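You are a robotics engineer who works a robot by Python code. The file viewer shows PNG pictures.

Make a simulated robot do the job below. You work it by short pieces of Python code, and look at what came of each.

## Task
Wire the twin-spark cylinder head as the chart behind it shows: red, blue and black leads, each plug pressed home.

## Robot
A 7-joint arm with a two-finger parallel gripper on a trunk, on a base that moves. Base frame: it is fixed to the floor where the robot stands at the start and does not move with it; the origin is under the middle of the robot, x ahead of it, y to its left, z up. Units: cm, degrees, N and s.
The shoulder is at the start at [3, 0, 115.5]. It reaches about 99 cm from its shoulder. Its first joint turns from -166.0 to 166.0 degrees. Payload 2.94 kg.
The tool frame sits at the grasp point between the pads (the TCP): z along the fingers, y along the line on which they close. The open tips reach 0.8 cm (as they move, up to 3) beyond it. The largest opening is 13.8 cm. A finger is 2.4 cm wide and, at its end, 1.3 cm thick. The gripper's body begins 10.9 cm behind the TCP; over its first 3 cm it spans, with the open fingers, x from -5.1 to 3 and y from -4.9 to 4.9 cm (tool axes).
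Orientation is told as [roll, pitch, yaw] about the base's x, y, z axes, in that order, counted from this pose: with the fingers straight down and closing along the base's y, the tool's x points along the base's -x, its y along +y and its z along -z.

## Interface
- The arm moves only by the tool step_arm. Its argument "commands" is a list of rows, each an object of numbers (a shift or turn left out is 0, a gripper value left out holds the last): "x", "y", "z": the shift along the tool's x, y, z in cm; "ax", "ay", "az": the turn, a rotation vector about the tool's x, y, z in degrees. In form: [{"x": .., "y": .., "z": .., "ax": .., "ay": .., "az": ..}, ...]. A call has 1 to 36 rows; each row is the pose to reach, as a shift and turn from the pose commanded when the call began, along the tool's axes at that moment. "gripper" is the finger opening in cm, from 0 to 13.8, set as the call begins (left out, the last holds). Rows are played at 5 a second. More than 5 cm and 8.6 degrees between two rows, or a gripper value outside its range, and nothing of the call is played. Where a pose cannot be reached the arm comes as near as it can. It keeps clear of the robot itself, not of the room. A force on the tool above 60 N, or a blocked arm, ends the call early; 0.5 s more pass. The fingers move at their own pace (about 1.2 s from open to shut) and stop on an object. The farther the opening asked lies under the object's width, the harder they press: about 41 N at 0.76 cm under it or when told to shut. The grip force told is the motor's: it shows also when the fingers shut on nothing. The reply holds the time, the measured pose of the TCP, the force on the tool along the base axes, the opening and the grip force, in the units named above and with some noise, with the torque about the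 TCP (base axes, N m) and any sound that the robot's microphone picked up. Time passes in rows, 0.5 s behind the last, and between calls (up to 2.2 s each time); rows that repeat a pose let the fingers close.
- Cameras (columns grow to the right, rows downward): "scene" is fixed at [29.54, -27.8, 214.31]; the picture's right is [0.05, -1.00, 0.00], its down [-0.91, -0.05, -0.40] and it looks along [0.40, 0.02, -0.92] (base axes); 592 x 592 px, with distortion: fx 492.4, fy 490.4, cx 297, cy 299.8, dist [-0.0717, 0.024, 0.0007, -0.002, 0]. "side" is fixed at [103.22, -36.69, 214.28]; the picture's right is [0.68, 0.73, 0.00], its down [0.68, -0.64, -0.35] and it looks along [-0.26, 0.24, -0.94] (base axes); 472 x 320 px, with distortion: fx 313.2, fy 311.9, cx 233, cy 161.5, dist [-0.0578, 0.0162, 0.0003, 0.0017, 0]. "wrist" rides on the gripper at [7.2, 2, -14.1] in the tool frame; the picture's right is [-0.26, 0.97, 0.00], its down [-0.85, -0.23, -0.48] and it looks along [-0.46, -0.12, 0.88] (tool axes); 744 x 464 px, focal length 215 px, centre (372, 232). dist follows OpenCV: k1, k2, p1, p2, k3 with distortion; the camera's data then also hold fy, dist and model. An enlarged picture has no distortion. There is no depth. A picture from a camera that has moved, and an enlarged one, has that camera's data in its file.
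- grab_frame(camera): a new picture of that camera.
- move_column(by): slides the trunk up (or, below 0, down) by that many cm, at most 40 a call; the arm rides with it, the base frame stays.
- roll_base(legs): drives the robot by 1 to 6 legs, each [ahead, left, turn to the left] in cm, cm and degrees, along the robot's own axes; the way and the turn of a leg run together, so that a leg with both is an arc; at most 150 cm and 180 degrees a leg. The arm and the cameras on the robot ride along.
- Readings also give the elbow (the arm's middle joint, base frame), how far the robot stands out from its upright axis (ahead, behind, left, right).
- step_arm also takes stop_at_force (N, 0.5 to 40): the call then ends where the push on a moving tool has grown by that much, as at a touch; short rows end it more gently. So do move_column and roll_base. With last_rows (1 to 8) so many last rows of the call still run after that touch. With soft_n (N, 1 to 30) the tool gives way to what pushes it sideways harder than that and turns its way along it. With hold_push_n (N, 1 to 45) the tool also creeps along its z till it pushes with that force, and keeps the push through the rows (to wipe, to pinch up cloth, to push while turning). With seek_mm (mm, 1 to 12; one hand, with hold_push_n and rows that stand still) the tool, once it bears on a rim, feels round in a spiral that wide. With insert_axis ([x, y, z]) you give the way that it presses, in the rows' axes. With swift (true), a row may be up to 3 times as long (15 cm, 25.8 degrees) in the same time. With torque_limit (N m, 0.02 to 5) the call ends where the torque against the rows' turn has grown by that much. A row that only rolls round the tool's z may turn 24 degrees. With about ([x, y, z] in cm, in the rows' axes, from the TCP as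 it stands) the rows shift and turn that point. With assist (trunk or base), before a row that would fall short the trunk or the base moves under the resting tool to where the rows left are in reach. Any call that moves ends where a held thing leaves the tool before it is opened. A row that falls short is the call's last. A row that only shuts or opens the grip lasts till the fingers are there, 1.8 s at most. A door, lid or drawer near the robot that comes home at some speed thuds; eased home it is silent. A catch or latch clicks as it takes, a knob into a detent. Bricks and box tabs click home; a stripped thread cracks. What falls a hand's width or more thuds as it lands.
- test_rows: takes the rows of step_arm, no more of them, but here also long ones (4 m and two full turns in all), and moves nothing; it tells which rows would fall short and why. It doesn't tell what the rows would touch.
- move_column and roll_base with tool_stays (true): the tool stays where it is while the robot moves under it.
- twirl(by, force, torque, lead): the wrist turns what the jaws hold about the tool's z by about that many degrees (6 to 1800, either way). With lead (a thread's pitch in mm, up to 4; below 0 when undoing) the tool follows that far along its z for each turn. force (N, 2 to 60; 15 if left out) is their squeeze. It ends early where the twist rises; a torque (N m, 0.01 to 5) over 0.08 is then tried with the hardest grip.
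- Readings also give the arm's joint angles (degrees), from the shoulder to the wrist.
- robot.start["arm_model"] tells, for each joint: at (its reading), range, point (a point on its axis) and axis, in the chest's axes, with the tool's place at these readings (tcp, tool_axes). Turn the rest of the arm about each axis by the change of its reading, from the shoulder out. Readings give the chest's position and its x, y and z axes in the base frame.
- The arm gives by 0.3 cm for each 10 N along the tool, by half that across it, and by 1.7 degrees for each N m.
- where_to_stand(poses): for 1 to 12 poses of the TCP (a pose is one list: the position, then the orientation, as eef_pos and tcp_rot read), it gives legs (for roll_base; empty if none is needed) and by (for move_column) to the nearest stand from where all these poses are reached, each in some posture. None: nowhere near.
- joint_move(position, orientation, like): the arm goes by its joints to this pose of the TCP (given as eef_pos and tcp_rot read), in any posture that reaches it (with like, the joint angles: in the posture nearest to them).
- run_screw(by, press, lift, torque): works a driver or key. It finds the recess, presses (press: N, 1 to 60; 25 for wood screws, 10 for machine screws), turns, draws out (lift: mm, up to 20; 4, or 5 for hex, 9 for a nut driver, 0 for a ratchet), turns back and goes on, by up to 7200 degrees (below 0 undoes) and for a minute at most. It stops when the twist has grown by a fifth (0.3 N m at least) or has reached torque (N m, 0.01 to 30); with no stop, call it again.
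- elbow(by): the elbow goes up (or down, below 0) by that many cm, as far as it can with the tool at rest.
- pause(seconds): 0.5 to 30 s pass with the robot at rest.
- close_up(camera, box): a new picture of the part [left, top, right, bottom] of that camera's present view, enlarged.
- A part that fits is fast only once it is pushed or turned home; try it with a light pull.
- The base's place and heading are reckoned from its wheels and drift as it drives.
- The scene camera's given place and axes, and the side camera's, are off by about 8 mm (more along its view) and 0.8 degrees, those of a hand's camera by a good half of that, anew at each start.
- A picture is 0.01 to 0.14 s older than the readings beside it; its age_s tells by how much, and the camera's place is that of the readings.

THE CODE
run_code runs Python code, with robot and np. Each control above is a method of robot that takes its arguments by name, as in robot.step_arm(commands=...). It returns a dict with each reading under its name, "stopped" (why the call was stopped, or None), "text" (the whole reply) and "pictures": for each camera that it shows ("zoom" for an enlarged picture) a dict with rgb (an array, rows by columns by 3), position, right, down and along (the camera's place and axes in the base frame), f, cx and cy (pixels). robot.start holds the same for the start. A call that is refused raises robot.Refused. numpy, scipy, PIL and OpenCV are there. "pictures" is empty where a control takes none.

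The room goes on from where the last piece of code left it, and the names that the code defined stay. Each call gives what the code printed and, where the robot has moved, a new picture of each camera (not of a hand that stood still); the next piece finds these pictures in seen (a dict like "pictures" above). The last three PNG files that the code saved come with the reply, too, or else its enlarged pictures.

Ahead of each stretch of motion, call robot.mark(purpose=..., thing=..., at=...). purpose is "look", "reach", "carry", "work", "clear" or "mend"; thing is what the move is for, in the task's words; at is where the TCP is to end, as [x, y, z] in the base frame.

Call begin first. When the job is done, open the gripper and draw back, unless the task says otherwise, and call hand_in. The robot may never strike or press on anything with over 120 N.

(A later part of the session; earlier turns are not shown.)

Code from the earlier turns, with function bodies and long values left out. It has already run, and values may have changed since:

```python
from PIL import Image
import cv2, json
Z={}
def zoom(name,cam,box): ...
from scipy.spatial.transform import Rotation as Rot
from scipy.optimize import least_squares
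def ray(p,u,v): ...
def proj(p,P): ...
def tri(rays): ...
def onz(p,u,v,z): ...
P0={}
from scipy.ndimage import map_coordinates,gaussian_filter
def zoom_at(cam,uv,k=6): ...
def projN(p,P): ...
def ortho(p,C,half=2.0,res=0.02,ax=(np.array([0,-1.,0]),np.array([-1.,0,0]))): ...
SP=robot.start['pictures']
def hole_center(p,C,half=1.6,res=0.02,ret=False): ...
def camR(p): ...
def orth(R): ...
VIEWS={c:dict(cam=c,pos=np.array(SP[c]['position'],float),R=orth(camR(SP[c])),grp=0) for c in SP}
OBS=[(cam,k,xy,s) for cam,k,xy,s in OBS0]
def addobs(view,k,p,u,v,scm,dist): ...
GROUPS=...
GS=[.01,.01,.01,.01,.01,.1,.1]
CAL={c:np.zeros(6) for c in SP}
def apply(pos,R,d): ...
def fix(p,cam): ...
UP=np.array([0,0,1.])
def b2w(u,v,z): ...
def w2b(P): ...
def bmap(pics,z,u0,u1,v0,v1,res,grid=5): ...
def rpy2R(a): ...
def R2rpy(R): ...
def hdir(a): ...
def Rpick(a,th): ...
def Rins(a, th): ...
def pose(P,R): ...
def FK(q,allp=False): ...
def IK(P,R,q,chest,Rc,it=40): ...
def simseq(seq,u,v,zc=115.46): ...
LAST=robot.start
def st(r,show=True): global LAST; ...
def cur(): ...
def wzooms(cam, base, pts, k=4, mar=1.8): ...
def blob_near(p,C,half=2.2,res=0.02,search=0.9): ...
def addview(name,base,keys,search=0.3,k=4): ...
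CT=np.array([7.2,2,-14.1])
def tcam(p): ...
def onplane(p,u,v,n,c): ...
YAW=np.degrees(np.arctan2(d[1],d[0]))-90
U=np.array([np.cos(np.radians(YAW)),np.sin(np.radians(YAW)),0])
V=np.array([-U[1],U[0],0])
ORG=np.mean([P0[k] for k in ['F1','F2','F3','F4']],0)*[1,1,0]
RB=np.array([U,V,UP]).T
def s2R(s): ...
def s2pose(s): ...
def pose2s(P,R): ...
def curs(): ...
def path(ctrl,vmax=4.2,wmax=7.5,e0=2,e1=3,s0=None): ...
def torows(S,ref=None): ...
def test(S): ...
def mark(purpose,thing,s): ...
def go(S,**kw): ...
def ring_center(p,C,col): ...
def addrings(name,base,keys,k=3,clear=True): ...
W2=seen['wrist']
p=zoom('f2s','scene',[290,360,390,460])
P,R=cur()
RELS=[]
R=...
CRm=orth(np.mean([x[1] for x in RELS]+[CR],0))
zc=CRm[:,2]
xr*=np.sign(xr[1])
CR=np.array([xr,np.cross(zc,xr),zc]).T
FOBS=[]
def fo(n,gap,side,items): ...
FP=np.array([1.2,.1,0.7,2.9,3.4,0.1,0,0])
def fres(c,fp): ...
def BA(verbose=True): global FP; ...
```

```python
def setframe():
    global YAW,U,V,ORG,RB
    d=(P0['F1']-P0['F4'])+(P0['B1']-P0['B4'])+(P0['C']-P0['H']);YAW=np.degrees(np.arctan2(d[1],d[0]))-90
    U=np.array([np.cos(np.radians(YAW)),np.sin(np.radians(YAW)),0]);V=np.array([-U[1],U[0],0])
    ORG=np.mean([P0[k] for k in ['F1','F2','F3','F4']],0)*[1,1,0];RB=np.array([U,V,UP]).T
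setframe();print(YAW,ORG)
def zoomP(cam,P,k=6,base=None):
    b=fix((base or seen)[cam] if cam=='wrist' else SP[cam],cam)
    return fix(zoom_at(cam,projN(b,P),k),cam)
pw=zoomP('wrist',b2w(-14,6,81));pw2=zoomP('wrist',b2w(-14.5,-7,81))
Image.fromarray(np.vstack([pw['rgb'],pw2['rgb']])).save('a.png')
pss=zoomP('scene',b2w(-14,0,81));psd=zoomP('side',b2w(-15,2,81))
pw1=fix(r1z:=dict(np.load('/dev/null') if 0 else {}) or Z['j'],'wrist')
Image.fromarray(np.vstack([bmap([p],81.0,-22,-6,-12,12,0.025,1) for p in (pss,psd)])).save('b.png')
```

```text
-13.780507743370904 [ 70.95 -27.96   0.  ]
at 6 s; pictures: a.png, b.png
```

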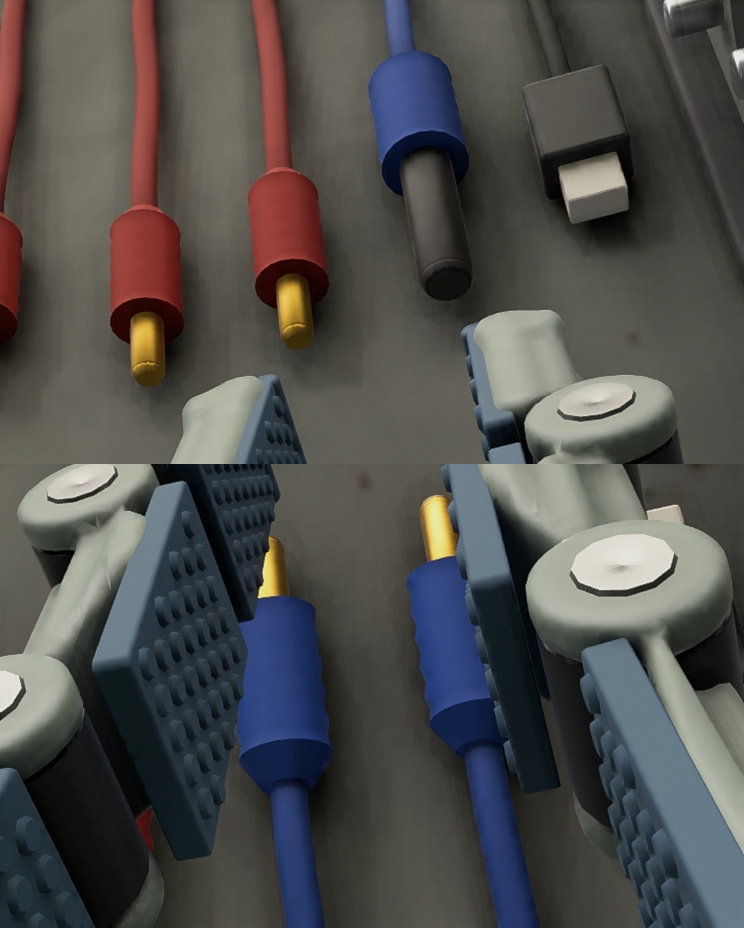

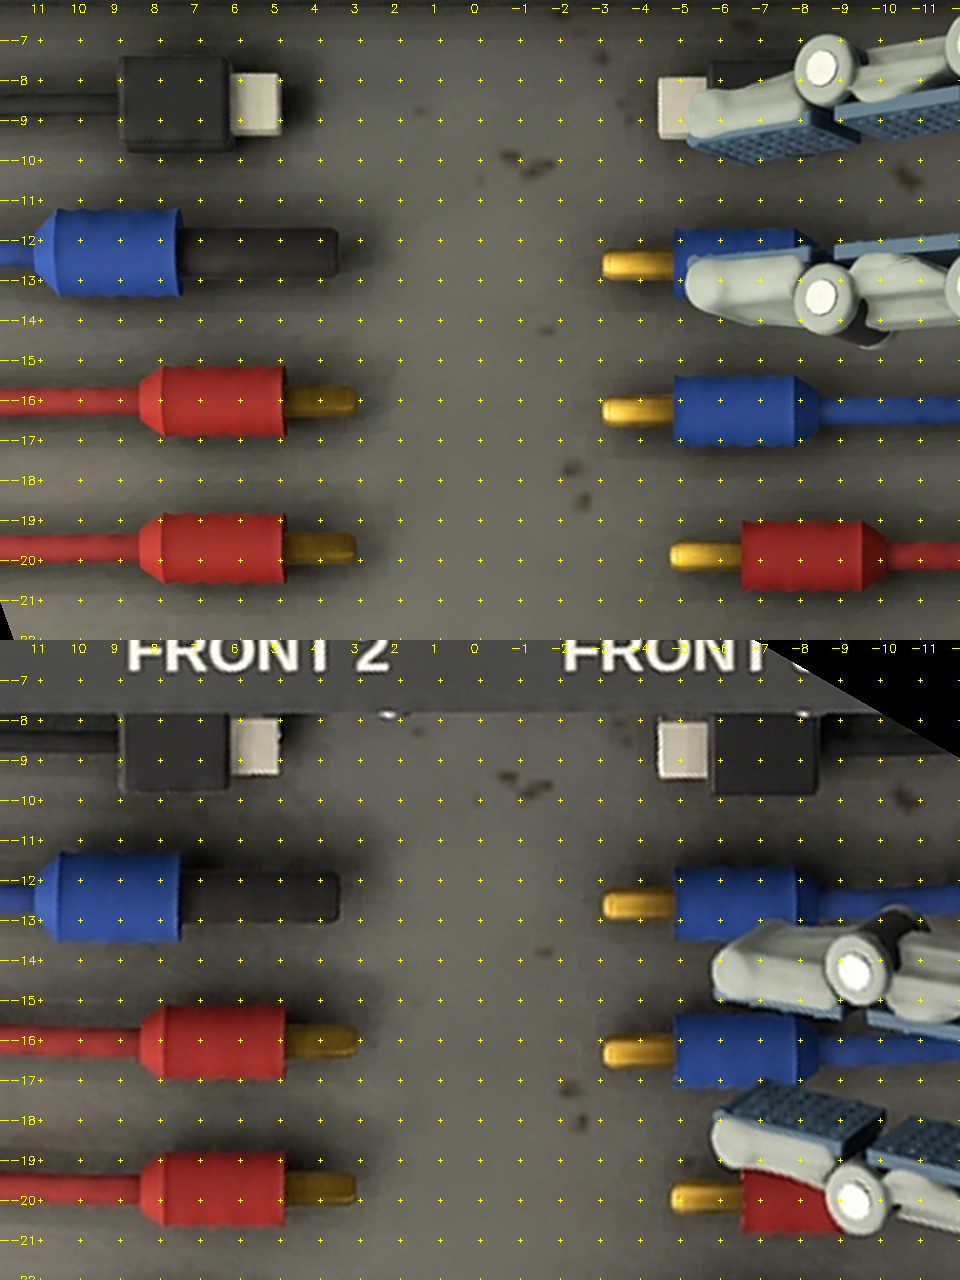

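```python
from scipy.spatial import ConvexHull
DIM={'pin':dict(rb=.87,Lb=3.0,rp=.39,Lp=1.75,ch=.12),'boot':dict(rb=1.07,Lb=3.1,rp=.62,Lp=3.9,ch=.12),'blk':dict(w=1.13,h=.8,Lb=2.75,wp=.75,hp=.42,Lp=1.22)}
AN=np.linspace(0,2*np.pi,48,endpoint=False)
def circ(r,s): return np.c_[r*np.cos(AN),r*np.sin(AN),np.full(len(AN),s)]
def parts(kind,D=None):
    D=D or DIM[kind]   # plug frame: origin on the body's front face, z to the tip, y across the wide side
    if kind=='blk':
        def bx(h,w,a,b,c): return np.array([[i*(h-c*(m!=0)),j*(w-c*(m!=1)),k+c*(m!=2)*sg] for i in(-1,1) for j in(-1,1) for k,sg in((a,1),(b,-1)) for m in range(3)])
        return [bx(D['h'],D['w'],-D['Lb'],0,.07),bx(D['hp'],D['wp'],-0.03,D['Lp'],.03)]
    return [np.vstack([circ(D['rb'],0),circ(D['rb'],-D['Lb']),circ(.45,-D['Lb']-.6)]),np.vstack([circ(D['rp'],0),circ(D['rp'],D['Lp']-D['ch']),circ(D['rp']-D['ch'],D['Lp'])])]
def cls(c,k):
    c=c.astype(float);R_,G_,B_=c[...,0],c[...,1],c[...,2]
    if k=='b': return (B_-G_)/(B_+G_+8)>.24
    if k=='r': return (R_-G_)/(R_+G_+8)>.3
    if k=='g': return ((R_+G_)/2-B_)/((R_+G_)/2+B_+8)>.17
    if k=='k': return (c.max(-1)<110)&(np.ptp(c,axis=-1)<22)
    if k=='w': return (c.min(-1)>60)&(np.ptp(c,axis=-1)<45)
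def inpoly(h,pts,m=0): return (pts@h.equations[:,:2].T+h.equations[:,2]).max(1)<m
def toolpose(p):  # tool pose from an uncorrected wrist picture
    R=orth(camR(p))@CR.T;return np.array(p['position'])-R@CT,R
def fingers(P,R,gap):
    out=[]
    for sd in(-1,1):
        out.append(np.array([[x,sd*(gap/2+y),z] for x in(-1.25,1.25) for y in(0,1.3) for z in(-.4,3.0)])@R.T+P)
        out.append(np.array([[x,sd*(gap/2+y+o),z] for x in(-1.3,1.3) for y in(0,1.9) for z,o in((-.4,0),(-4.2,.3))])@R.T+P)
        out.append(np.array([[x,sd*(gap/2+y+o),z] for x in(-1.3,1.3) for y in(0,1.9) for z,o in((-4.2,.3),(-11,1.2))])@R.T+P)
    return out
def fitplug(pics,kind,col,P,R,occ=(),sig=(1,1,1,10,10,10),free=(),ranges=(.5,.3,.15,.08,.06),save='fit.png',Rs=None):
    D=dict(DIM[kind]);P=np.array(P,float);R=np.array(R);Pi,Ri=P.copy(),R.copy();Rs=R if Rs is None else Rs
    x=np.r_[np.zeros(6),[D[k] for k in free]]
    cl=[col,{'pin':'g','boot':'k','blk':'w'}[kind]]
    def world(x):
        D.update(zip(free,x[6:]));r=Rot.from_rotvec(Rs@np.radians(x[3:6])).as_matrix()@Ri;p=Pi+Rs@x[:3]
        return [q@r.T+p for q in parts(kind,D)],p,r
    ims=[gaussian_filter(p['rgb'].astype(float),(.7,.7,0)) for p in pics]
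    for rg in ranges:
        Wp,pp,rr=world(x);M=[]
        for ip,p in enumerate(pics):
            uv=[projN(p,w) for w in Wp];H=[ConvexHull(u) for u in uv];sc=p['f']/((pp-p['position'])@p['along'])
            front=(p['position']-pp)@rr[:,2]>0
            OH=[ConvexHull(projN(p,o)) for o in occ if ((o-p['position'])@p['along']).min()>.5]
            for j in(0,1):
                vs=H[j].vertices
                for a,b in zip(vs,np.roll(vs,-1)):
                    e=uv[j][b]-uv[j][a];L=np.linalg.norm(e)
                    if L<1e-6: continue
                    n=np.array([e[1],-e[0]])/L
                    if j==0 and kind!='blk' and a>=96 and b>=96: continue
                    if j==1 and kind!='blk' and a<48 and b<48: continue
                    m=L/sc/0.08
                    if m<1 and (a%3): continue
                    for t in (np.arange(max(1,int(m)))+.5)/max(1,int(m)):
                        c=uv[j][a]+t*e
                        if (j==0 or not front) and inpoly(H[1-j],c[None],.06*sc)[0]: continue
                        if any(inpoly(h,c[None],.03*sc)[0] for h in OH): continue
                        w=max(rg*sc,2.5);ss=np.arange(-w-3,w+3.01,.5);q=c+ss[:,None]*n
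                        if q.min()<0 or q[:,0].max()>ims[ip].shape[1]-1 or q[:,1].max()>ims[ip].shape[0]-1: continue
                        pr=np.stack([map_coordinates(ims[ip][...,k],[q[:,1],q[:,0]],order=1) for k in range(3)],-1)
                        g=np.linalg.norm(pr[2:]-pr[:-2],axis=1);g=np.r_[0,g,0]
                        ii=np.arange(6,len(ss)-6);ok=cls(pr[ii-5],cl[j])
                        if cl[j] in 'rbg': ok&=~cls(pr[ii+5],cl[j])
                        scr=g[ii]*ok*(g[ii]>=g[ii-1])*(g[ii]>=g[ii+1])*(1-.5*np.abs(ss[ii])/w)
                        if scr.max()<3: continue
                        i=ii[scr.argmax()];ww=g[i-2:i+3];s_=(ww*ss[i-2:i+3]).sum()/ww.sum()
                        M.append((ip,j,a,b,t,*n,*(c+s_*n),sc))
        M=np.array(M)
        if len(M)<8: print('too few edges');return None
        I=M[:,:4].astype(int)
        def f(x):
            Wp,_,_=world(x);r=np.zeros(len(M))
            for ip,p in enumerate(pics):
                for j in(0,1):
                    m=(I[:,0]==ip)&(I[:,1]==j)
                    if m.any():
                        q=projN(p,Wp[j][I[m,2]]*(1-M[m,4:5])+Wp[j][I[m,3]]*M[m,4:5]);r[m]=((q-M[m,7:9])*M[m,5:7]).sum(1)/.7
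            return np.r_[r,x[:6]/sig]
        S_=least_squares(f,x,loss='cauchy' if rg<.2 else 'soft_l1',f_scale=1.5);x=S_.x
    _,pp,rr=world(x);sd=np.sqrt(np.diag(np.linalg.pinv(S_.jac.T@S_.jac)))
    print('fit',kind,'n',len(M),'med px %.2f'%np.median(np.abs(S_.fun[:len(M)])*.7),'dx',x[:6],'sd',sd[:6],{k:round(D[k],3) for k in free})
    if save:
        tl=[]
        for ip,p in enumerate(pics):
            Wp=world(x)[0];c=projN(p,np.vstack(Wp).mean(0));sc=p['f']/((pp-p['position'])@p['along']);k=400/(9*sc)
            A=np.array([[k,0,200-k*c[0]],[0,k,200-k*c[1]]]);im=cv2.warpAffine(p['rgb'],A,(400,400),flags=cv2.INTER_CUBIC)
            for w in Wp:
                u=projN(p,w);u=u[ConvexHull(u).vertices]*k+A[:,2];cv2.polylines(im,[(u*16).astype(np.int32)],True,(0,255,0),1,cv2.LINE_AA,4)
            for m in M[I[:,0]==ip]: cv2.circle(im,tuple((m[7:9]*k+A[:,2]).round().astype(int)),1,(255,0,255),-1)
            tl.append(im)
        Image.fromarray(np.hstack(tl)).save(save)
    return pp,rr,D
def Rlying(a): t=hdir(a);return np.array([UP,np.cross(t,UP),t]).T
def heading(t): return np.degrees(np.arctan2(t@V,t@U))%360
for nm,kind,col,u,v,a,z,fr in (('L3','pin','r',-16,4.85,270,81.05,('rb','Lb','rp','Lp')),('L2','pin','r',-19.7,4.85,270,81.05,('rb','Lb','rp','Lp')),('L4','boot','b',-12.3,7.45,270,81.25,('rb','Lb','rp','Lp')),('L5','blk','k',-8.6,6.2,270,81.0,('w','h','Lb','wp','hp','Lp'))):
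    o=fitplug([pw,pss,psd][:2 if kind=='blk' else 3],kind,col,b2w(u,v,z),Rlying(a),free=fr,ranges=(.3,.2,.1,.08),save=nm+'.png',sig=(1,1,1,10,10,1))
    print(nm,w2b(o[0]),heading(o[1][:,2]),o[1][2,2])
```

```text
fit pin n 405 med px 0.45 dx [ 0.03  0.04  0.    0.05 -0.33 -0.85] sd [0.01 0.   0.01 0.08 0.26 1.49] {'rb': np.float64(0.862), 'Lb': np.float64(3.042), 'rp': np.float64(0.381), 'Lp': np.float64(1.755)}
L3 [-16.04   4.85  81.08] 270.04532246543954 -0.005756317558994597
fit pin n 406 med px 0.44 dx [ 0.03  0.02  0.    0.05 -0.28 -0.81] sd [0.01 0.   0.01 0.09 0.25 1.51] {'rb': np.float64(0.862), 'Lb': np.float64(3.039), 'rp': np.float64(0.386), 'Lp': np.float64(1.741)}
L2 [-19.72   4.85  81.08] 270.0435115129029 -0.004849952305835726
fit boot n 558 med px 0.38 dx [-0.03  0.07 -0.03 -0.07 -0.48  3.7 ] sd [0.01 0.   0.01 0.05 0.17 2.89] {'rb': np.float64(1.093), 'Lb': np.float64(3.015), 'rp': np.float64(0.653), 'Lp': np.float64(3.936)}
L4 [-12.37   7.48  81.22] 269.9494396462883 -0.008375892674137173
fit blk n 329 med px 0.35 dx [-0.09 -0.   -0.01 -0.17 -0.74 -0.45] sd [0.01 0.   0.01 0.1  0.26 0.31] {'w': np.float64(1.051), 'h': np.float64(0.701), 'Lb': np.float64(2.755), 'wp': np.float64(0.696), 'hp': np.float64(0.4), 'Lp': np.float64(1.17)}
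L5 [-8.6   6.21 80.91] 269.82672565671345 -0.012837548148142964
at 6 s; pictures: L2.png, L4.png, L5.png
```

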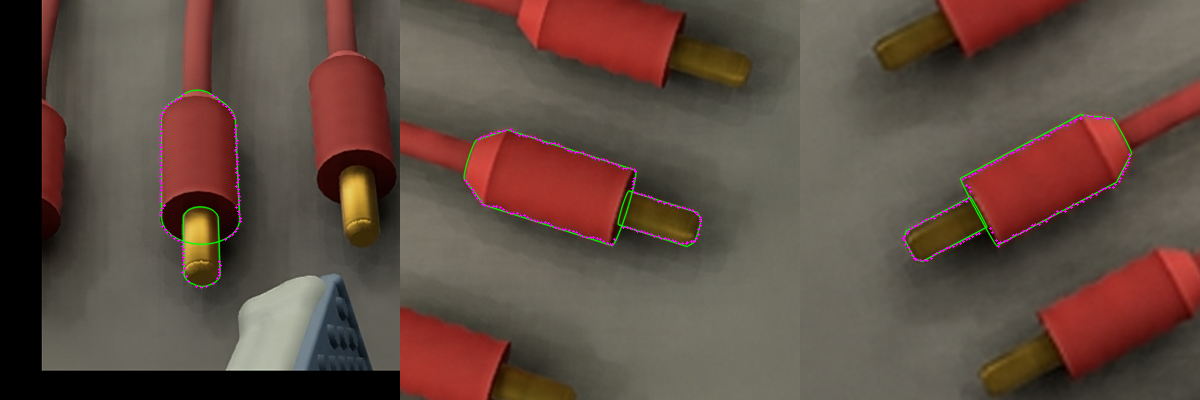

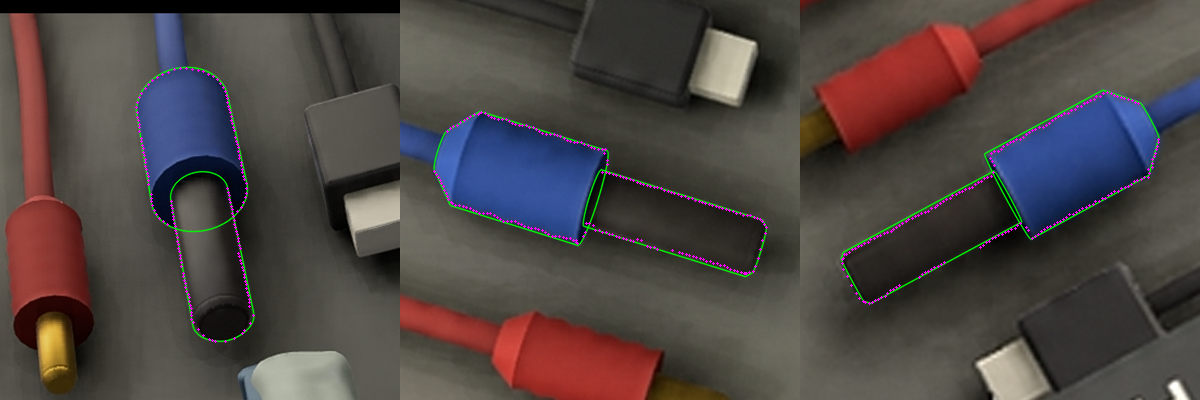

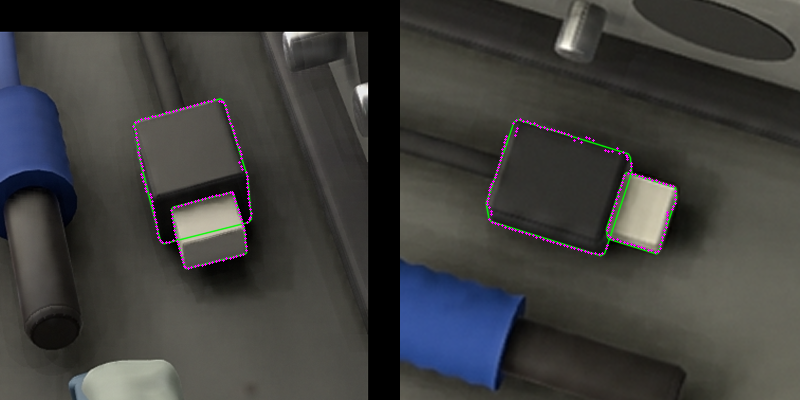

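```python
DIM={'pin':dict(rb=.862,Lb=3.04,rp=.385,Lp=1.75,ch=.12),'boot':dict(rb=1.08,Lb=3.02,rp=.64,Lp=3.93,ch=.12),'blk':dict(w=1.05,h=.7,Lb=2.755,wp=.696,hp=.4,Lp=1.17)}
TZ=80.2
GP=np.array([-1.19,0,2.98])
NOW={'wrist':W2};DIFF=[]
def cur(): return toolpose(NOW['wrist'])
def refresh():
    NOW['wrist']=robot.grab_frame(camera='wrist')['pictures']['wrist']
def go(S,**kw):
    assert len(S)<=36,len(S)
    r=st(robot.step_arm(commands=torows(S),**kw));refresh()
    P,R=cur();DIFF.append(np.r_[R.T@(np.array(r['eef_pos'])-P),np.degrees(Rot.from_matrix(R.T@rpy2R(r['tcp_rot'])).as_rotvec())])
    c=curs();print('   now',c,'err',c-np.r_[S[-1],[0]*(6-len(S[-1]))])
    return r
def zoomP(cam,P,k=6):
    b=fix(NOW['wrist'] if cam=='wrist' else SP[cam],cam)
    return fix(zoom_at(cam,projN(b,P),k),cam)
def hold(n=1): return np.array([curs()]*n)
print(curs())
o=fitplug([pw2,fix(Z['a'],'scene'),psd],'pin','b',b2w(-12.6,-4.85,81.08),Rlying(90),occ=fingers(*cur(),2.5),ranges=(.2,.1,.08),sig=(.05,.3,.3,3,1,1))
print(w2b(o[0]),heading(o[1][:,2]))
def graspstate(P,t,th,kind,h=.2):
    a=heading(t);back=2.4*np.cos(np.radians(th))+.35
    K=w2b(P-back*hdir(a));return np.array([K[0],K[1],TZ+h,a,th,0])
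g=graspstate(o[0],hdir(90),60,'pin');print(g)
S=path([g+[0,0,4,0,0,0],g],vmax=1.5,e0=1,e1=2);print(S)
```

```text
[-13.    -6.74  87.99  90.04  60.17   0.03]
fit pin n 252 med px 0.45 dx [-0.04 -0.   -0.01 -0.05  0.54  0.12] sd [0.01 0.   0.01 0.09 0.34 1.  ] {}
[-12.6   -4.86  81.04] 89.95232587296906
[-12.6   -6.41  80.4   90.    60.     0.  ]
[[-12.93  -6.68  87.3   90.03  60.14   0.03]
 [-12.81  -6.58  85.93  90.02  60.09   0.02]
 [-12.72  -6.51  84.55  90.01  60.05   0.01]
 [-12.65  -6.45  83.17  90.    60.02   0.  ]
 [-12.61  -6.42  81.78  90.    60.01   0.  ]
 [-12.6   -6.42  80.86  90.    60.     0.  ]
 [-12.6   -6.41  80.4   90.    60.     0.  ]]
at 6 s; pictures: fit.png
```

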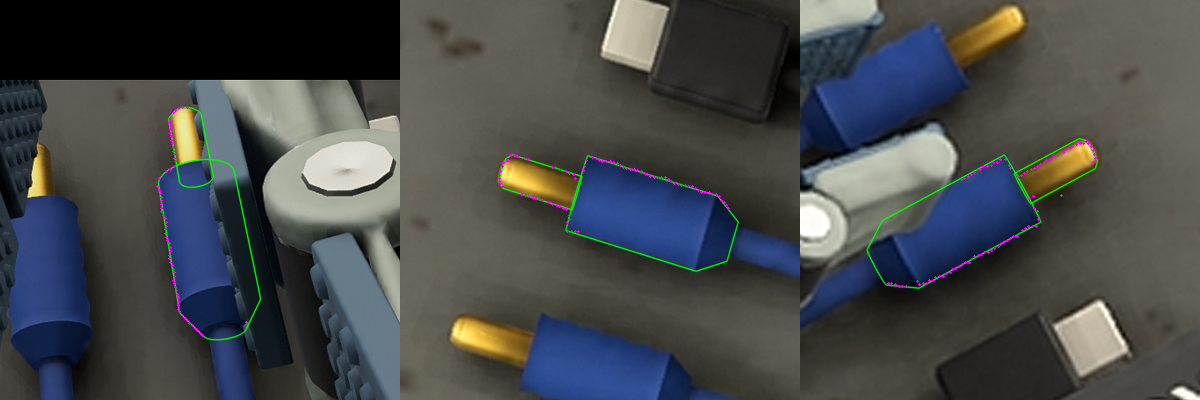

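```python
mark('reach','blue lead',g)
r=go(S,stop_at_force=10)
if not r['stopped'] and abs(curs()[2]-g[2])<.2:
    r=go(hold(2),gripper=0.8)
p=zoomP('wrist',b2w(-12.6,-5,81))
```

```text
t 9.8 stop None | bench [-12.55  -8.33  82.99] rot [0.0, 60.2, -103.7] F [0.3, -0.2, 0.5] T [0.0, 0.0, -0.04] gap 2.49 0.0 q [44.8, 62.6, 1.8, 100.7, 40.0, 71.4, 13.8]
   > joints allow a turn about the tool's z of: [180.0, -260.0]
   now [-12.56  -6.42  80.48  90.2   60.08  -0.1 ] err [ 0.04 -0.01  0.08  0.2   0.08 -0.1 ]
t 10.8 stop None | bench [-12.53  -8.34  82.98] rot [0.3, 59.6, -103.4] F [0.9, 0.9, 2.3] T [0.08, -0.06, -0.02] gap 1.75 32.3 q [44.7, 62.1, 1.8, 101.1, 40.0, 71.0, 13.7]
   > mean force: [0.01, 0.08, 1.29]
   > joints allow a turn about the tool's z of: [180.0, -260.0]
   now [-12.61  -6.37  80.64  90.51  59.74  -0.48] err [-0.05  0.05  0.16  0.32 -0.34 -0.39]
at 11 s; pictures: scene, wrist, side, 116_zoom.png
```

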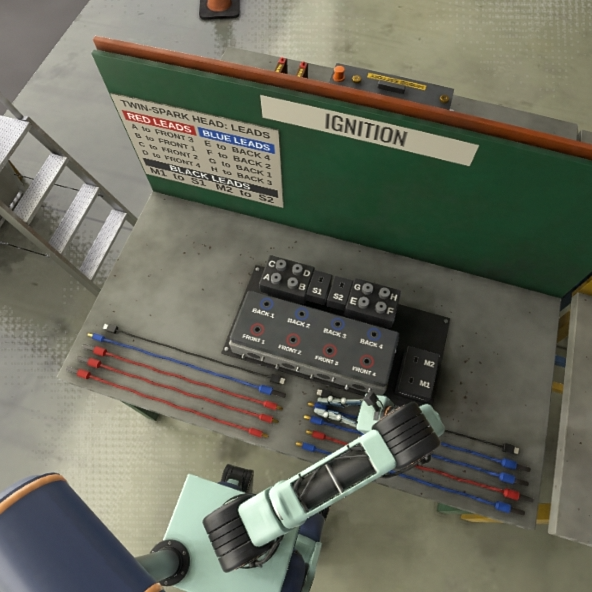

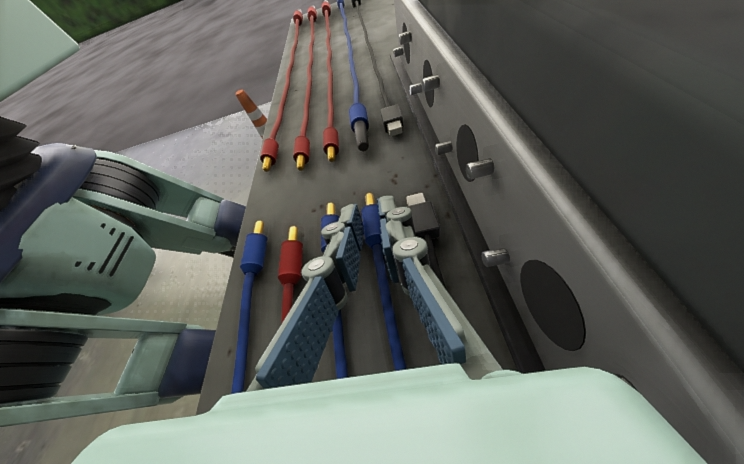

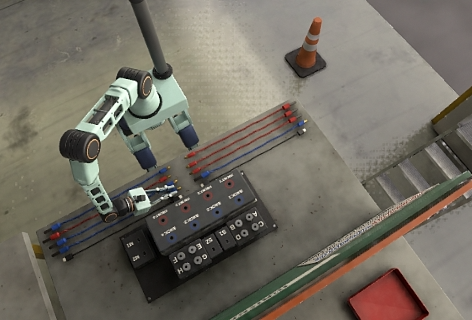

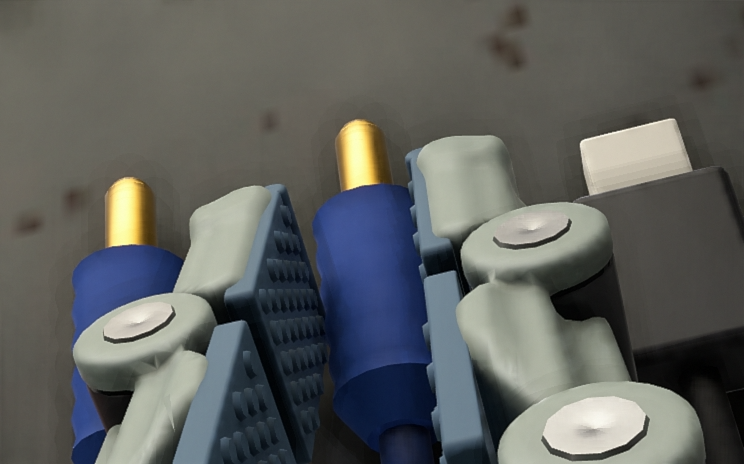

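```python
H_={}
def inhand(kind,col,init=None,extra=(),sig=(.15,.05,.15,1.5,4,1),ranges=(.3,.2,.1,.06)):
    P,R=cur()
    if init is None: p0,r0=R@H_['p']+P,R@H_['r']
    else: p0,r0=init
    pic=zoomP('wrist',p0)
    o=fitplug([pic]+[zoomP(c,p0) for c in extra],kind,col,p0,r0,occ=fingers(P,R,LAST['finger_gap']),sig=sig,ranges=ranges,Rs=R)
    H_.update(p=R.T@(o[0]-P),r=R.T@o[1],kind=kind,col=col,pic=pic)
    t=H_['r'][:,2];print('in hand',H_['p'],'tip',H_['p']+t*DIM[kind]['Lp'],'theta %.1f side %.1f'%(np.degrees(np.arctan2(t[2],t[0])),np.degrees(np.arcsin(t[1]))),'| world face',w2b(o[0]),'tip',w2b(o[0]+o[1][:,2]*DIM[kind]['Lp']))
    return o
def ins_state(hole,h,a):
    t=H_['r'][:,2];th=np.degrees(np.arctan2(t[2],t[0]))
    R=s2R([0,0,0,a,th-90,0]);tw=R@t;ax=np.cross(tw,-UP)
    R=Rot.from_rotvec(ax/max(np.linalg.norm(ax),1e-9)*np.arcsin(np.linalg.norm(ax))).as_matrix()@R
    return pose2s(P0[hole]+h*UP-R@H_['p'],R)
inhand('pin','b',init=o[:2])
e=ins_state('H',2.9,135);c=curs()
S=path([c+[0,0,12,0,0,0],[-8,-6,106,100,40,0],[12,-11,109,125,-15,0],e+[0,0,7,0,0,0],e]);print(S);test(S)
```

```text
fit pin n 58 med px 0.34 dx [-0.03 -0.01  0.07 -0.08 -0.62  0.14] sd [0.02 0.01 0.05 0.55 0.42 0.93] {}
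in hand [-0.11  0.    4.15] tip [0.77 0.01 5.66] theta 59.8 side 0.3 | world face [-12.61  -4.82  80.98] tip [-12.6   -3.07  80.98]
[[-12.6   -6.37  82.01  90.54  59.69  -0.48]
 [-12.51  -6.37  84.75  90.72  59.32  -0.47]
 [-12.16  -6.36  88.81  91.39  57.91  -0.44]
 [-11.48  -6.36  92.78  92.66  55.24  -0.39]
 [-10.32  -6.4   96.59  94.7   50.93  -0.31]
 [ -8.56  -6.55 100.04  97.62  44.73  -0.22]
 [ -6.55  -6.81 102.49 100.72  38.07  -0.14]
 [ -4.4   -7.18 104.23 103.82  31.4   -0.09]
 [ -2.16  -7.63 105.5  106.9   24.72  -0.05]
 [  0.17  -8.16 106.42 110.    18.04  -0.02]
 [  2.58  -8.76 107.06 113.12  11.37  -0.  ]
 [  5.07  -9.43 107.46 116.28   4.71   0.02]
 [  7.63 -10.18 107.62 119.49  -1.92   0.04]
 [ 10.29 -11.03 107.55 122.8   -8.5    0.08]
 [ 13.07 -12.01 107.19 126.24 -15.02   0.13]
 [ 16.   -13.16 106.24 129.84 -21.46   0.2 ]
 [ 18.86 -14.39 103.83 133.34 -27.32   0.28]
 [ 20.04 -14.92 101.09 134.78 -29.59   0.33]
 [ 20.33 -15.06  99.07 135.13 -30.12   0.34]
 [ 20.36 -15.08  98.05 135.17 -30.18   0.34]]
20 rows: every row is in reach
at 11 s; pictures: scene, wrist, side, fit.png
```

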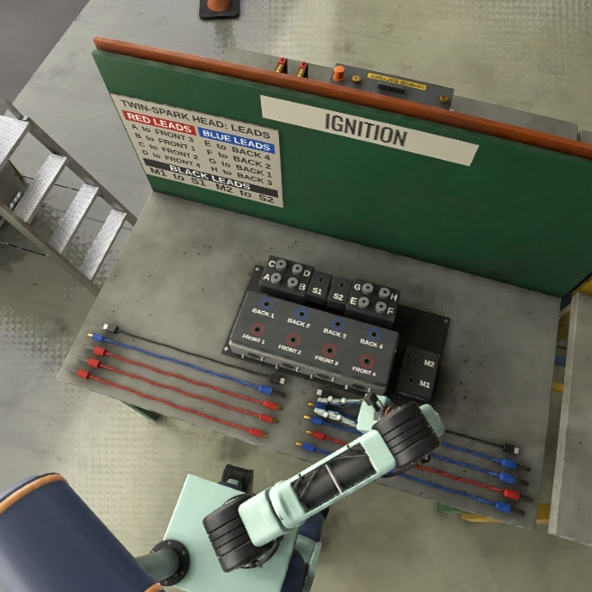

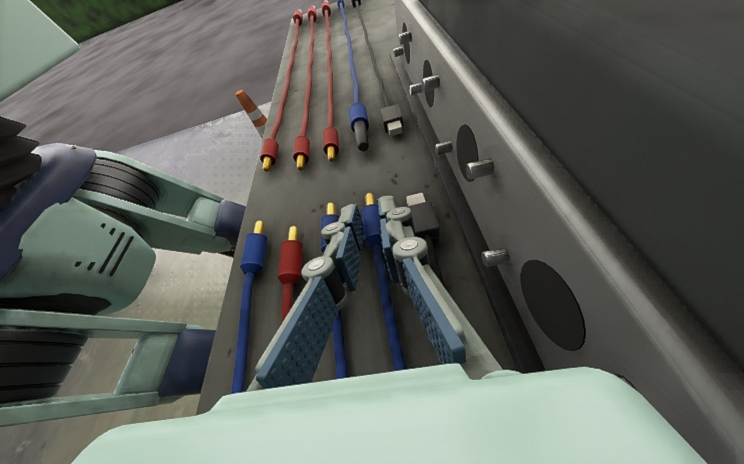

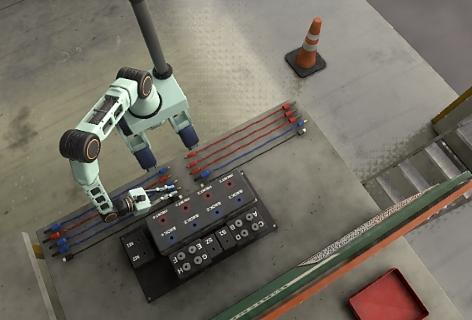

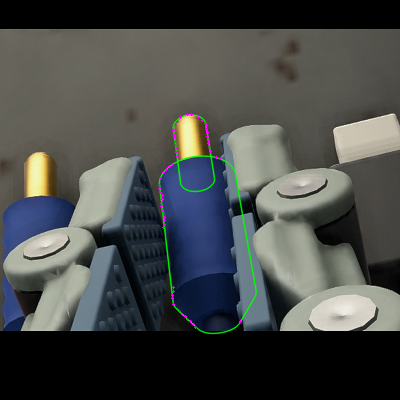

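```python
mark('carry','blue lead to H',e)
S=path([c+[0,0,12,0,0,0],[-8,-6,106,100,40,0],[12,-11,109,125,-15,0],e+[0,0,7,0,0,0],e],vmax=3.2,wmax=7)
i=int(np.argmax(S[:,0]>0));Srest=S[i+1:]
r=go(S[:i+1])
def look(boxs=([215,230,555,570],),side=([40,100,330,297],)):
    ims=[robot.close_up(camera='scene',box=list(b))['pictures']['zoom'] for b in boxs]+[robot.close_up(camera='side',box=list(b))['pictures']['zoom'] for b in side]
    return ims
_=look()
```

```text
t 14.2 stop None | bench [  0.5   -7.96 109.27] rot [-0.3, 16.9, -83.6] F [-0.3, 0.1, -0.4] T [0.04, 0.0, 0.01] gap 1.75 32.2 q [17.6, 26.3, 0.3, 87.3, 13.5, 77.5, 48.3]
   > joints allow a turn about the tool's z of: [130.0, -280.0]
   now [  0.73  -8.19 106.2  110.2   17.09   0.21] err [ 0.18  0.06 -0.34 -0.29  0.1   0.23]
at 14 s; pictures: scene, wrist, side, 123_zoom.png, 124_zoom.png
```

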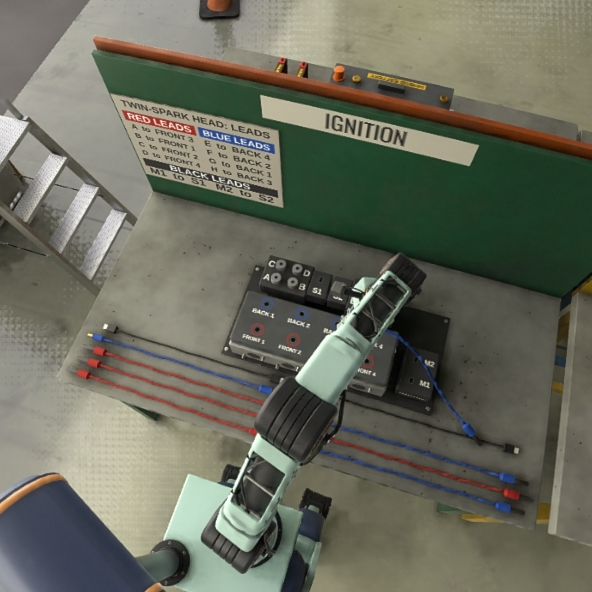

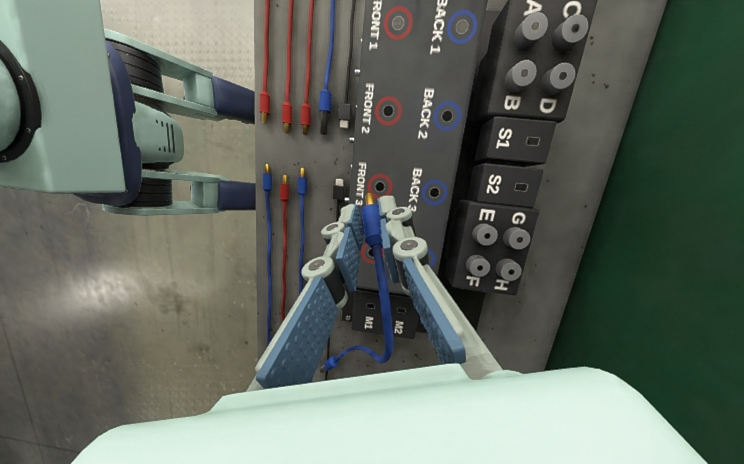

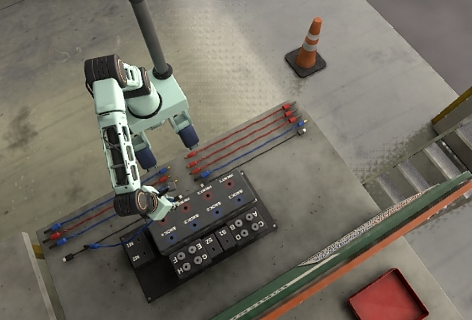

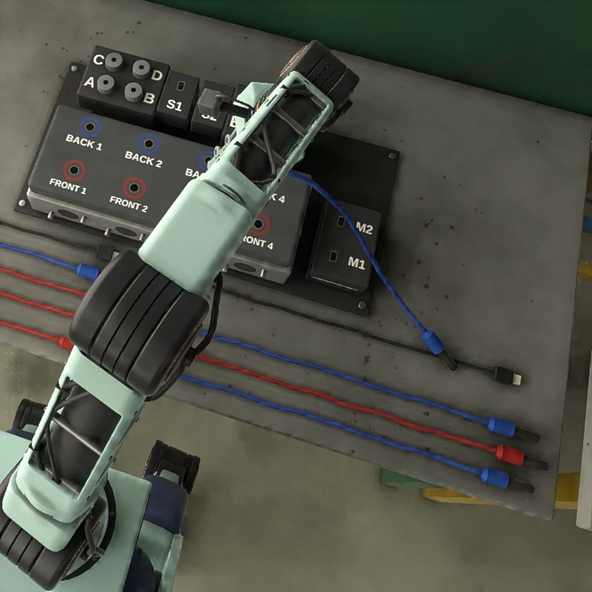

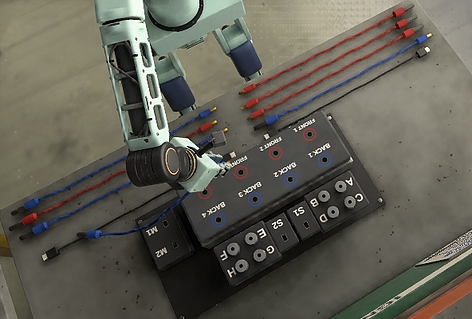

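```python
addview('w3',NOW['wrist'],['F2','B2','B3','A','B','D','E','F','G','H','S1','S2','M1','M2'],search=0.3)
BA();setframe()
inhand('pin','b')
e=ins_state('H',2.9,135);print(e)
S=path([[10,-10.5,108.5,122,-8,0],e+[0,0,7,0,0,0],e],vmax=3.2,wmax=7,e0=1)
r=go(S)
_=look()
```

```text
B3 [0.09 0.09] 1.34  | E [0.08 0.1 ] 0.85  | F [0.09 0.1 ] 0.85  | G [0.08 0.1 ] 0.86  | H [0.08 0.11] 0.85  | S2 [0.07 0.1 ] 1.31  | F2 [0.1  0.07] 1.35  | B2 [0.09 0.08] 1.35  | B [0.07 0.07] 0.87  | S1 [0.07 0.08] 1.31  | A [0.06 0.06] 0.87  | D [0.07 0.08] 0.87  | M1 [0.11 0.11] 1.27  | M2 [0.11 0.11] 1.28  | 
scene [ 0.17 -0.34 -0.47  0.22 -0.75 -0.32] [0.29 0.31 0.26 0.13 0.13 0.09]
side [-0.11  0.03 -0.03  0.35 -0.37  0.74] [0.21 0.32 0.27 0.15 0.1  0.09]
wrist [ 0.15 -0.1   0.95 -0.05 -0.23 -0.51] [0.02 0.04 0.08 0.05 0.05 0.08]
g [ 0.1  -0.06  0.08] {'scene': 0.22, 'wrist': 0.21, 'side': 0.31, 'w1': 0.29, 'w2': 0.53, 'w3': 0.22, 'fing': 0.59} FP [1.18 0.02 0.8  2.88 3.19 0.03 0.13 0.12]
views {'wrist': array([ 0.  , -0.01,  0.02,  0.11,  0.03,  0.01]), 'w1': array([-0.  ,  0.  , -0.02, -0.01, -0.03, -0.04]), 'w2': array([ 0.03, -0.01,  0.02, -0.05,  0.04,  0.02]), 'w3': array([-0.02,  0.01, -0.01, -0.01, -0.03,  0.01])}
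F1 [ 0.06 14.99 92.5 ] [0.05 0.03 0.06]
F4 [  0.07 -14.94  92.49] [0.03 0.06 0.06]
C [20.21 14.89 93.49] [0.08 0.05 0.06]
H [ 20.21 -14.83  93.49] [0.06 0.07 0.06]
S1 [19.5   3.02 92.  ] [0.06 0.05 0.06]
M1 [  0.57 -27.89  85.98] [0.05 0.08 0.08]
tR3 [-16.23  -3.89  80.9 ] [0.12 0.13 0.16]
boltFL [-4.46 23.81 80.97] [0.18 0.13 0.15]
fit pin n 56 med px 0.47 dx [-0.05 -0.    0.07 -0.43  1.   -0.14] sd [0.02 0.01 0.05 0.57 0.37 0.94] {}
in hand [-0.15  0.    4.22] tip [0.75 0.02 5.72] theta 58.8 side 0.6 | world face [  0.2   -6.94 105.31] tip [ -0.24  -5.71 104.15]
[ 20.33 -15.02  97.99 135.36 -31.18   0.69]
t 17.0 stop None | bench [ 18.39 -13.27  99.89] rot [-0.3, -31.2, -58.9] F [-0.6, 0.1, -0.9] T [0.04, -0.04, -0.02] gap 1.75 32.3 q [-3.4, 39.3, -10.0, 87.7, -27.1, 32.8, 62.4]
   > joints allow a turn about the tool's z of: [170.0, -260.0]
   now [ 20.22 -15.18  98.01 134.99 -31.26   0.46] err [-0.11 -0.16  0.02 -0.37 -0.08 -0.23]
at 17 s; pictures: scene, wrist, side, t.png, fit.png
```

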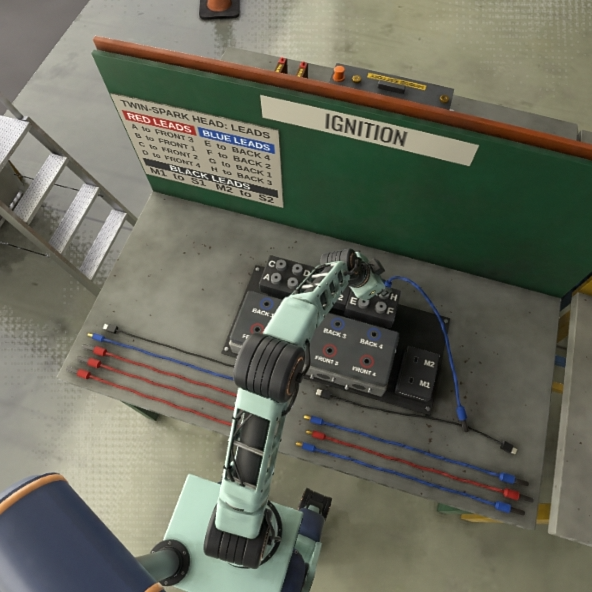

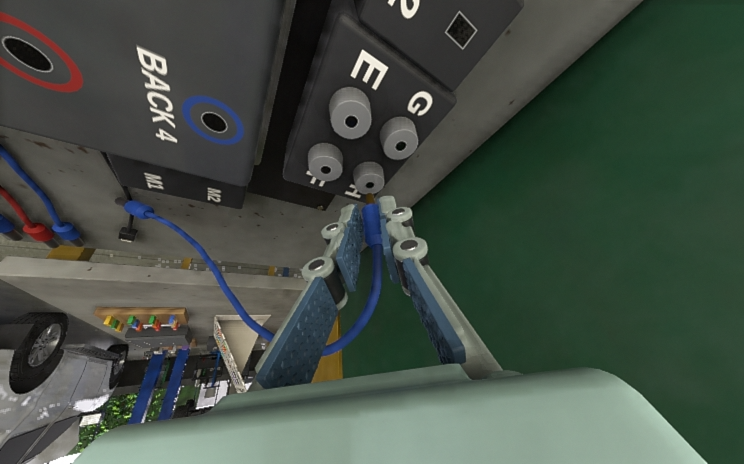

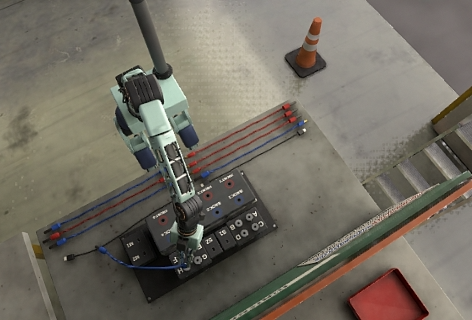

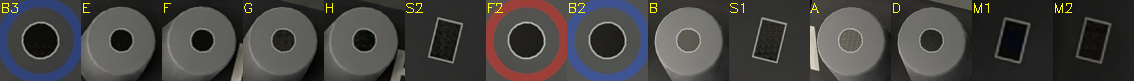

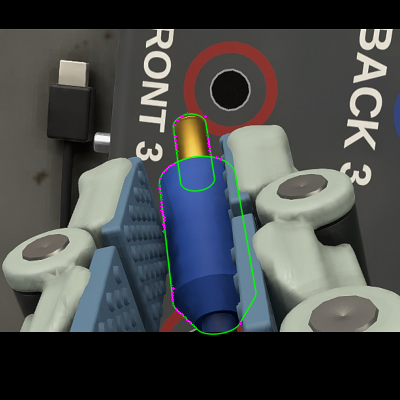

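```python
addview('w4',NOW['wrist'],['E','F','G','H','B4','S2','F4'],search=0.2)
BA();setframe()
def holeseen(k,pic=None):
    pic=pic or zoomP('wrist',P0[k])
    Q,a=hole_center(pic,P0[k]);Q,a=hole_center(pic,Q)
    print('hole',k,'seen',w2b(Q),'map',w2b(P0[k]),'dia %.2f'%(2*np.sqrt(a/np.pi)));return Q
o=inhand('pin','b',extra=('side',))
o=inhand('pin','b')
Q=holeseen('H',H_['pic'])
Image.fromarray(H_['pic']['rgb']).save('a.png')
print(np.mean(DIFF,0),np.std(DIFF,0))
```

```text
E [ 0.08 -0.11] 0.86  | F [ 0.08 -0.1 ] 0.86  | G [ 0.05 -0.11] 0.86  | H [ 0.07 -0.09] 0.86  | B4 [ 0.13 -0.11] 1.35  | 
scene [ 0.18 -0.48 -0.86  0.18 -0.73 -0.29] [0.29 0.3  0.14 0.13 0.12 0.07]
side [-0.07  0.05 -0.43  0.36 -0.38  0.77] [0.2  0.31 0.16 0.14 0.1  0.07]
wrist [ 0.16 -0.04  0.84 -0.05 -0.26 -0.48] [0.02 0.03 0.03 0.04 0.04 0.07]
g [ 0.05 -0.    0.09] {'scene': 0.23, 'wrist': 0.21, 'side': 0.31, 'w1': 0.31, 'w2': 0.57, 'w3': 0.24, 'w4': 0.24, 'fing': 0.6} FP [1.18 0.02 0.71 2.78 3.21 0.03 0.12 0.11]
views {'wrist': array([ 0.  , -0.01,  0.01,  0.12,  0.03,  0.01]), 'w1': array([-0.01,  0.  , -0.03, -0.01, -0.05, -0.05]), 'w2': array([ 0.02, -0.01,  0.02, -0.04,  0.03,  0.02]), 'w3': array([-0.01,  0.03, -0.  , -0.03, -0.01,  0.01]), 'w4': array([ 0.  , -0.  , -0.01,  0.  , -0.  ,  0.  ])}
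F1 [ 0.03 14.96 92.52] [0.04 0.03 0.04]
F4 [  0.03 -15.07  92.51] [0.03 0.03 0.04]
C [20.25 14.84 93.51] [0.06 0.04 0.04]
H [ 20.23 -14.96  93.51] [0.03 0.05 0.04]
S1 [19.53  2.95 92.01] [0.04 0.04 0.05]
M1 [  0.51 -28.05  85.98] [0.03 0.05 0.07]
tR3 [-16.32  -3.97  80.88] [0.12 0.13 0.16]
boltFL [-4.48 23.81 80.95] [0.18 0.13 0.14]
fit pin n 89 med px 0.52 dx [-0.04 -0.03 -0.07 -0.24  0.44 -0.14] sd [0.01 0.   0.01 0.56 0.19 0.91] {}
in hand [-0.19 -0.03  4.15] tip [ 0.72 -0.01  5.64] theta 58.4 side 0.7 | world face [ 19.99 -14.97  96.49] tip [ 19.99 -14.96  94.74]
fit pin n 58 med px 0.50 dx [ 0.03  0.01 -0.09  0.33 -0.34  0.17] sd [0.02 0.01 0.05 0.58 0.34 0.94] {}
in hand [-0.16 -0.02  4.06] tip [0.75 0.   5.55] theta 58.7 side 0.5 | world face [ 19.95 -14.91  96.55] tip [ 19.95 -14.91  94.8 ]
hole H seen [ 20.21 -14.92  93.51] map [ 20.2  -14.91  93.51] dia 0.87
[-0.01 -0.01  0.08  0.01 -0.04  0.06] [0.09 0.08 0.05 0.07 0.13 0.03]
at 23 s; pictures: t.png, fit.png, a.png
```

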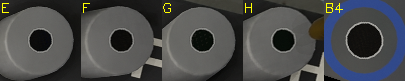

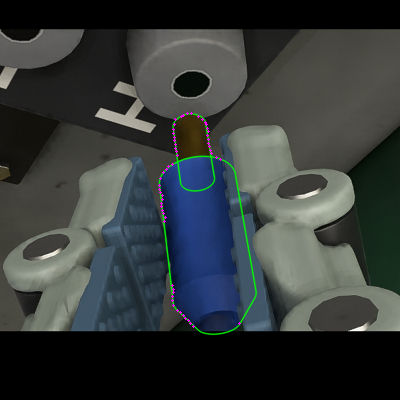

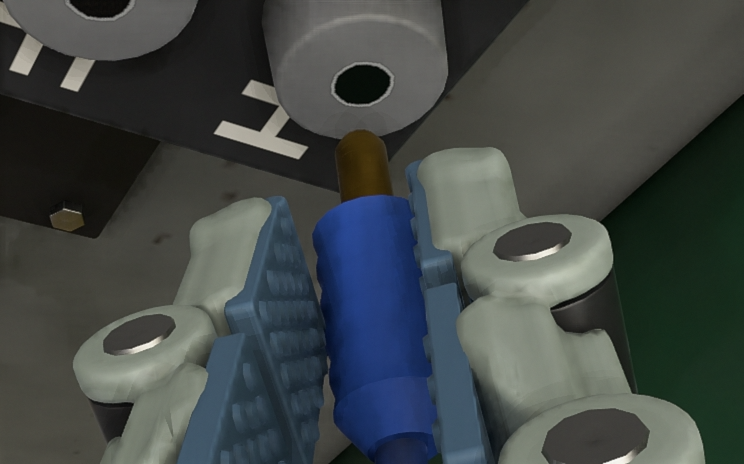

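```python
TZ=80.02
H_['p']=np.array([-.175,-.02,4.11])
def face():
    P,R=cur();return P+R@H_['p']
def ins_rows(k,Q=None,over=.4,a=None):
    c=curs();a=c[3] if a is None else a
    off=np.zeros(6)
    if Q is not None: off[:2]=(w2b(Q)-w2b(P0[k]))[:2]
    Lp=DIM[H_['kind']]['Lp'];h0=face()[2]-P0[k][2]
    e=ins_state(k,0,a)+off
    e=ins_state(k,0,a+(c[3]-e[3]) if H_['kind']!='blk' else a)+off
    hs=[(h0+Lp+.3)/2,Lp+.3]+list(np.arange(Lp,-over-1e-6,-.3 if Lp<3 else -.4))
    if hs[-1]>-over+.05: hs.append(-over)
    S=np.array([e+[0,0,h,0,0,0] for h in hs]);S[0,[0,1,3,4,5]]=(.2*c+.8*S[0])[[0,1,3,4,5]]
    return S
def rep(k):
    f=w2b(face())-w2b(P0[k]);print('   face rel hole',f,'force bench',RB.T@np.array(LAST['wrist_force']))
S=ins_rows('H',Q);print(curs(),S[0],S[-1],len(S))
mark('work','blue lead plug into H',S[-1])
r=go(S,stop_at_force=15);rep('H')
p=zoomP('wrist',face())
```

```text
[ 20.19 -15.12  98.01 135.01 -31.26   0.46] [ 20.38 -15.1   97.53 135.01 -31.28   0.58] [ 20.43 -15.1   94.65 135.01 -31.28   0.61] 10
t 25.6 stop None | bench [ 18.65 -13.12  97.35] rot [-0.5, -31.7, -58.8] F [-0.9, 2.3, 10.5] T [-0.06, -0.11, 0.01] gap 1.75 32.7 q [-4.8, 42.1, -11.7, 88.1, -27.9, 29.7, 64.6]
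   > joints allow a turn about the tool's z of: [170.0, -260.0]
   now [ 20.48 -15.17  95.52 135.18 -31.82   0.55] err [ 0.05 -0.08  0.87  0.17 -0.54 -0.06]
   face rel hole [ 0.06 -0.1   0.52] force bench [-1.42  2.02 10.5 ]
at 26 s; pictures: scene, wrist, side, 144_zoom.png
```

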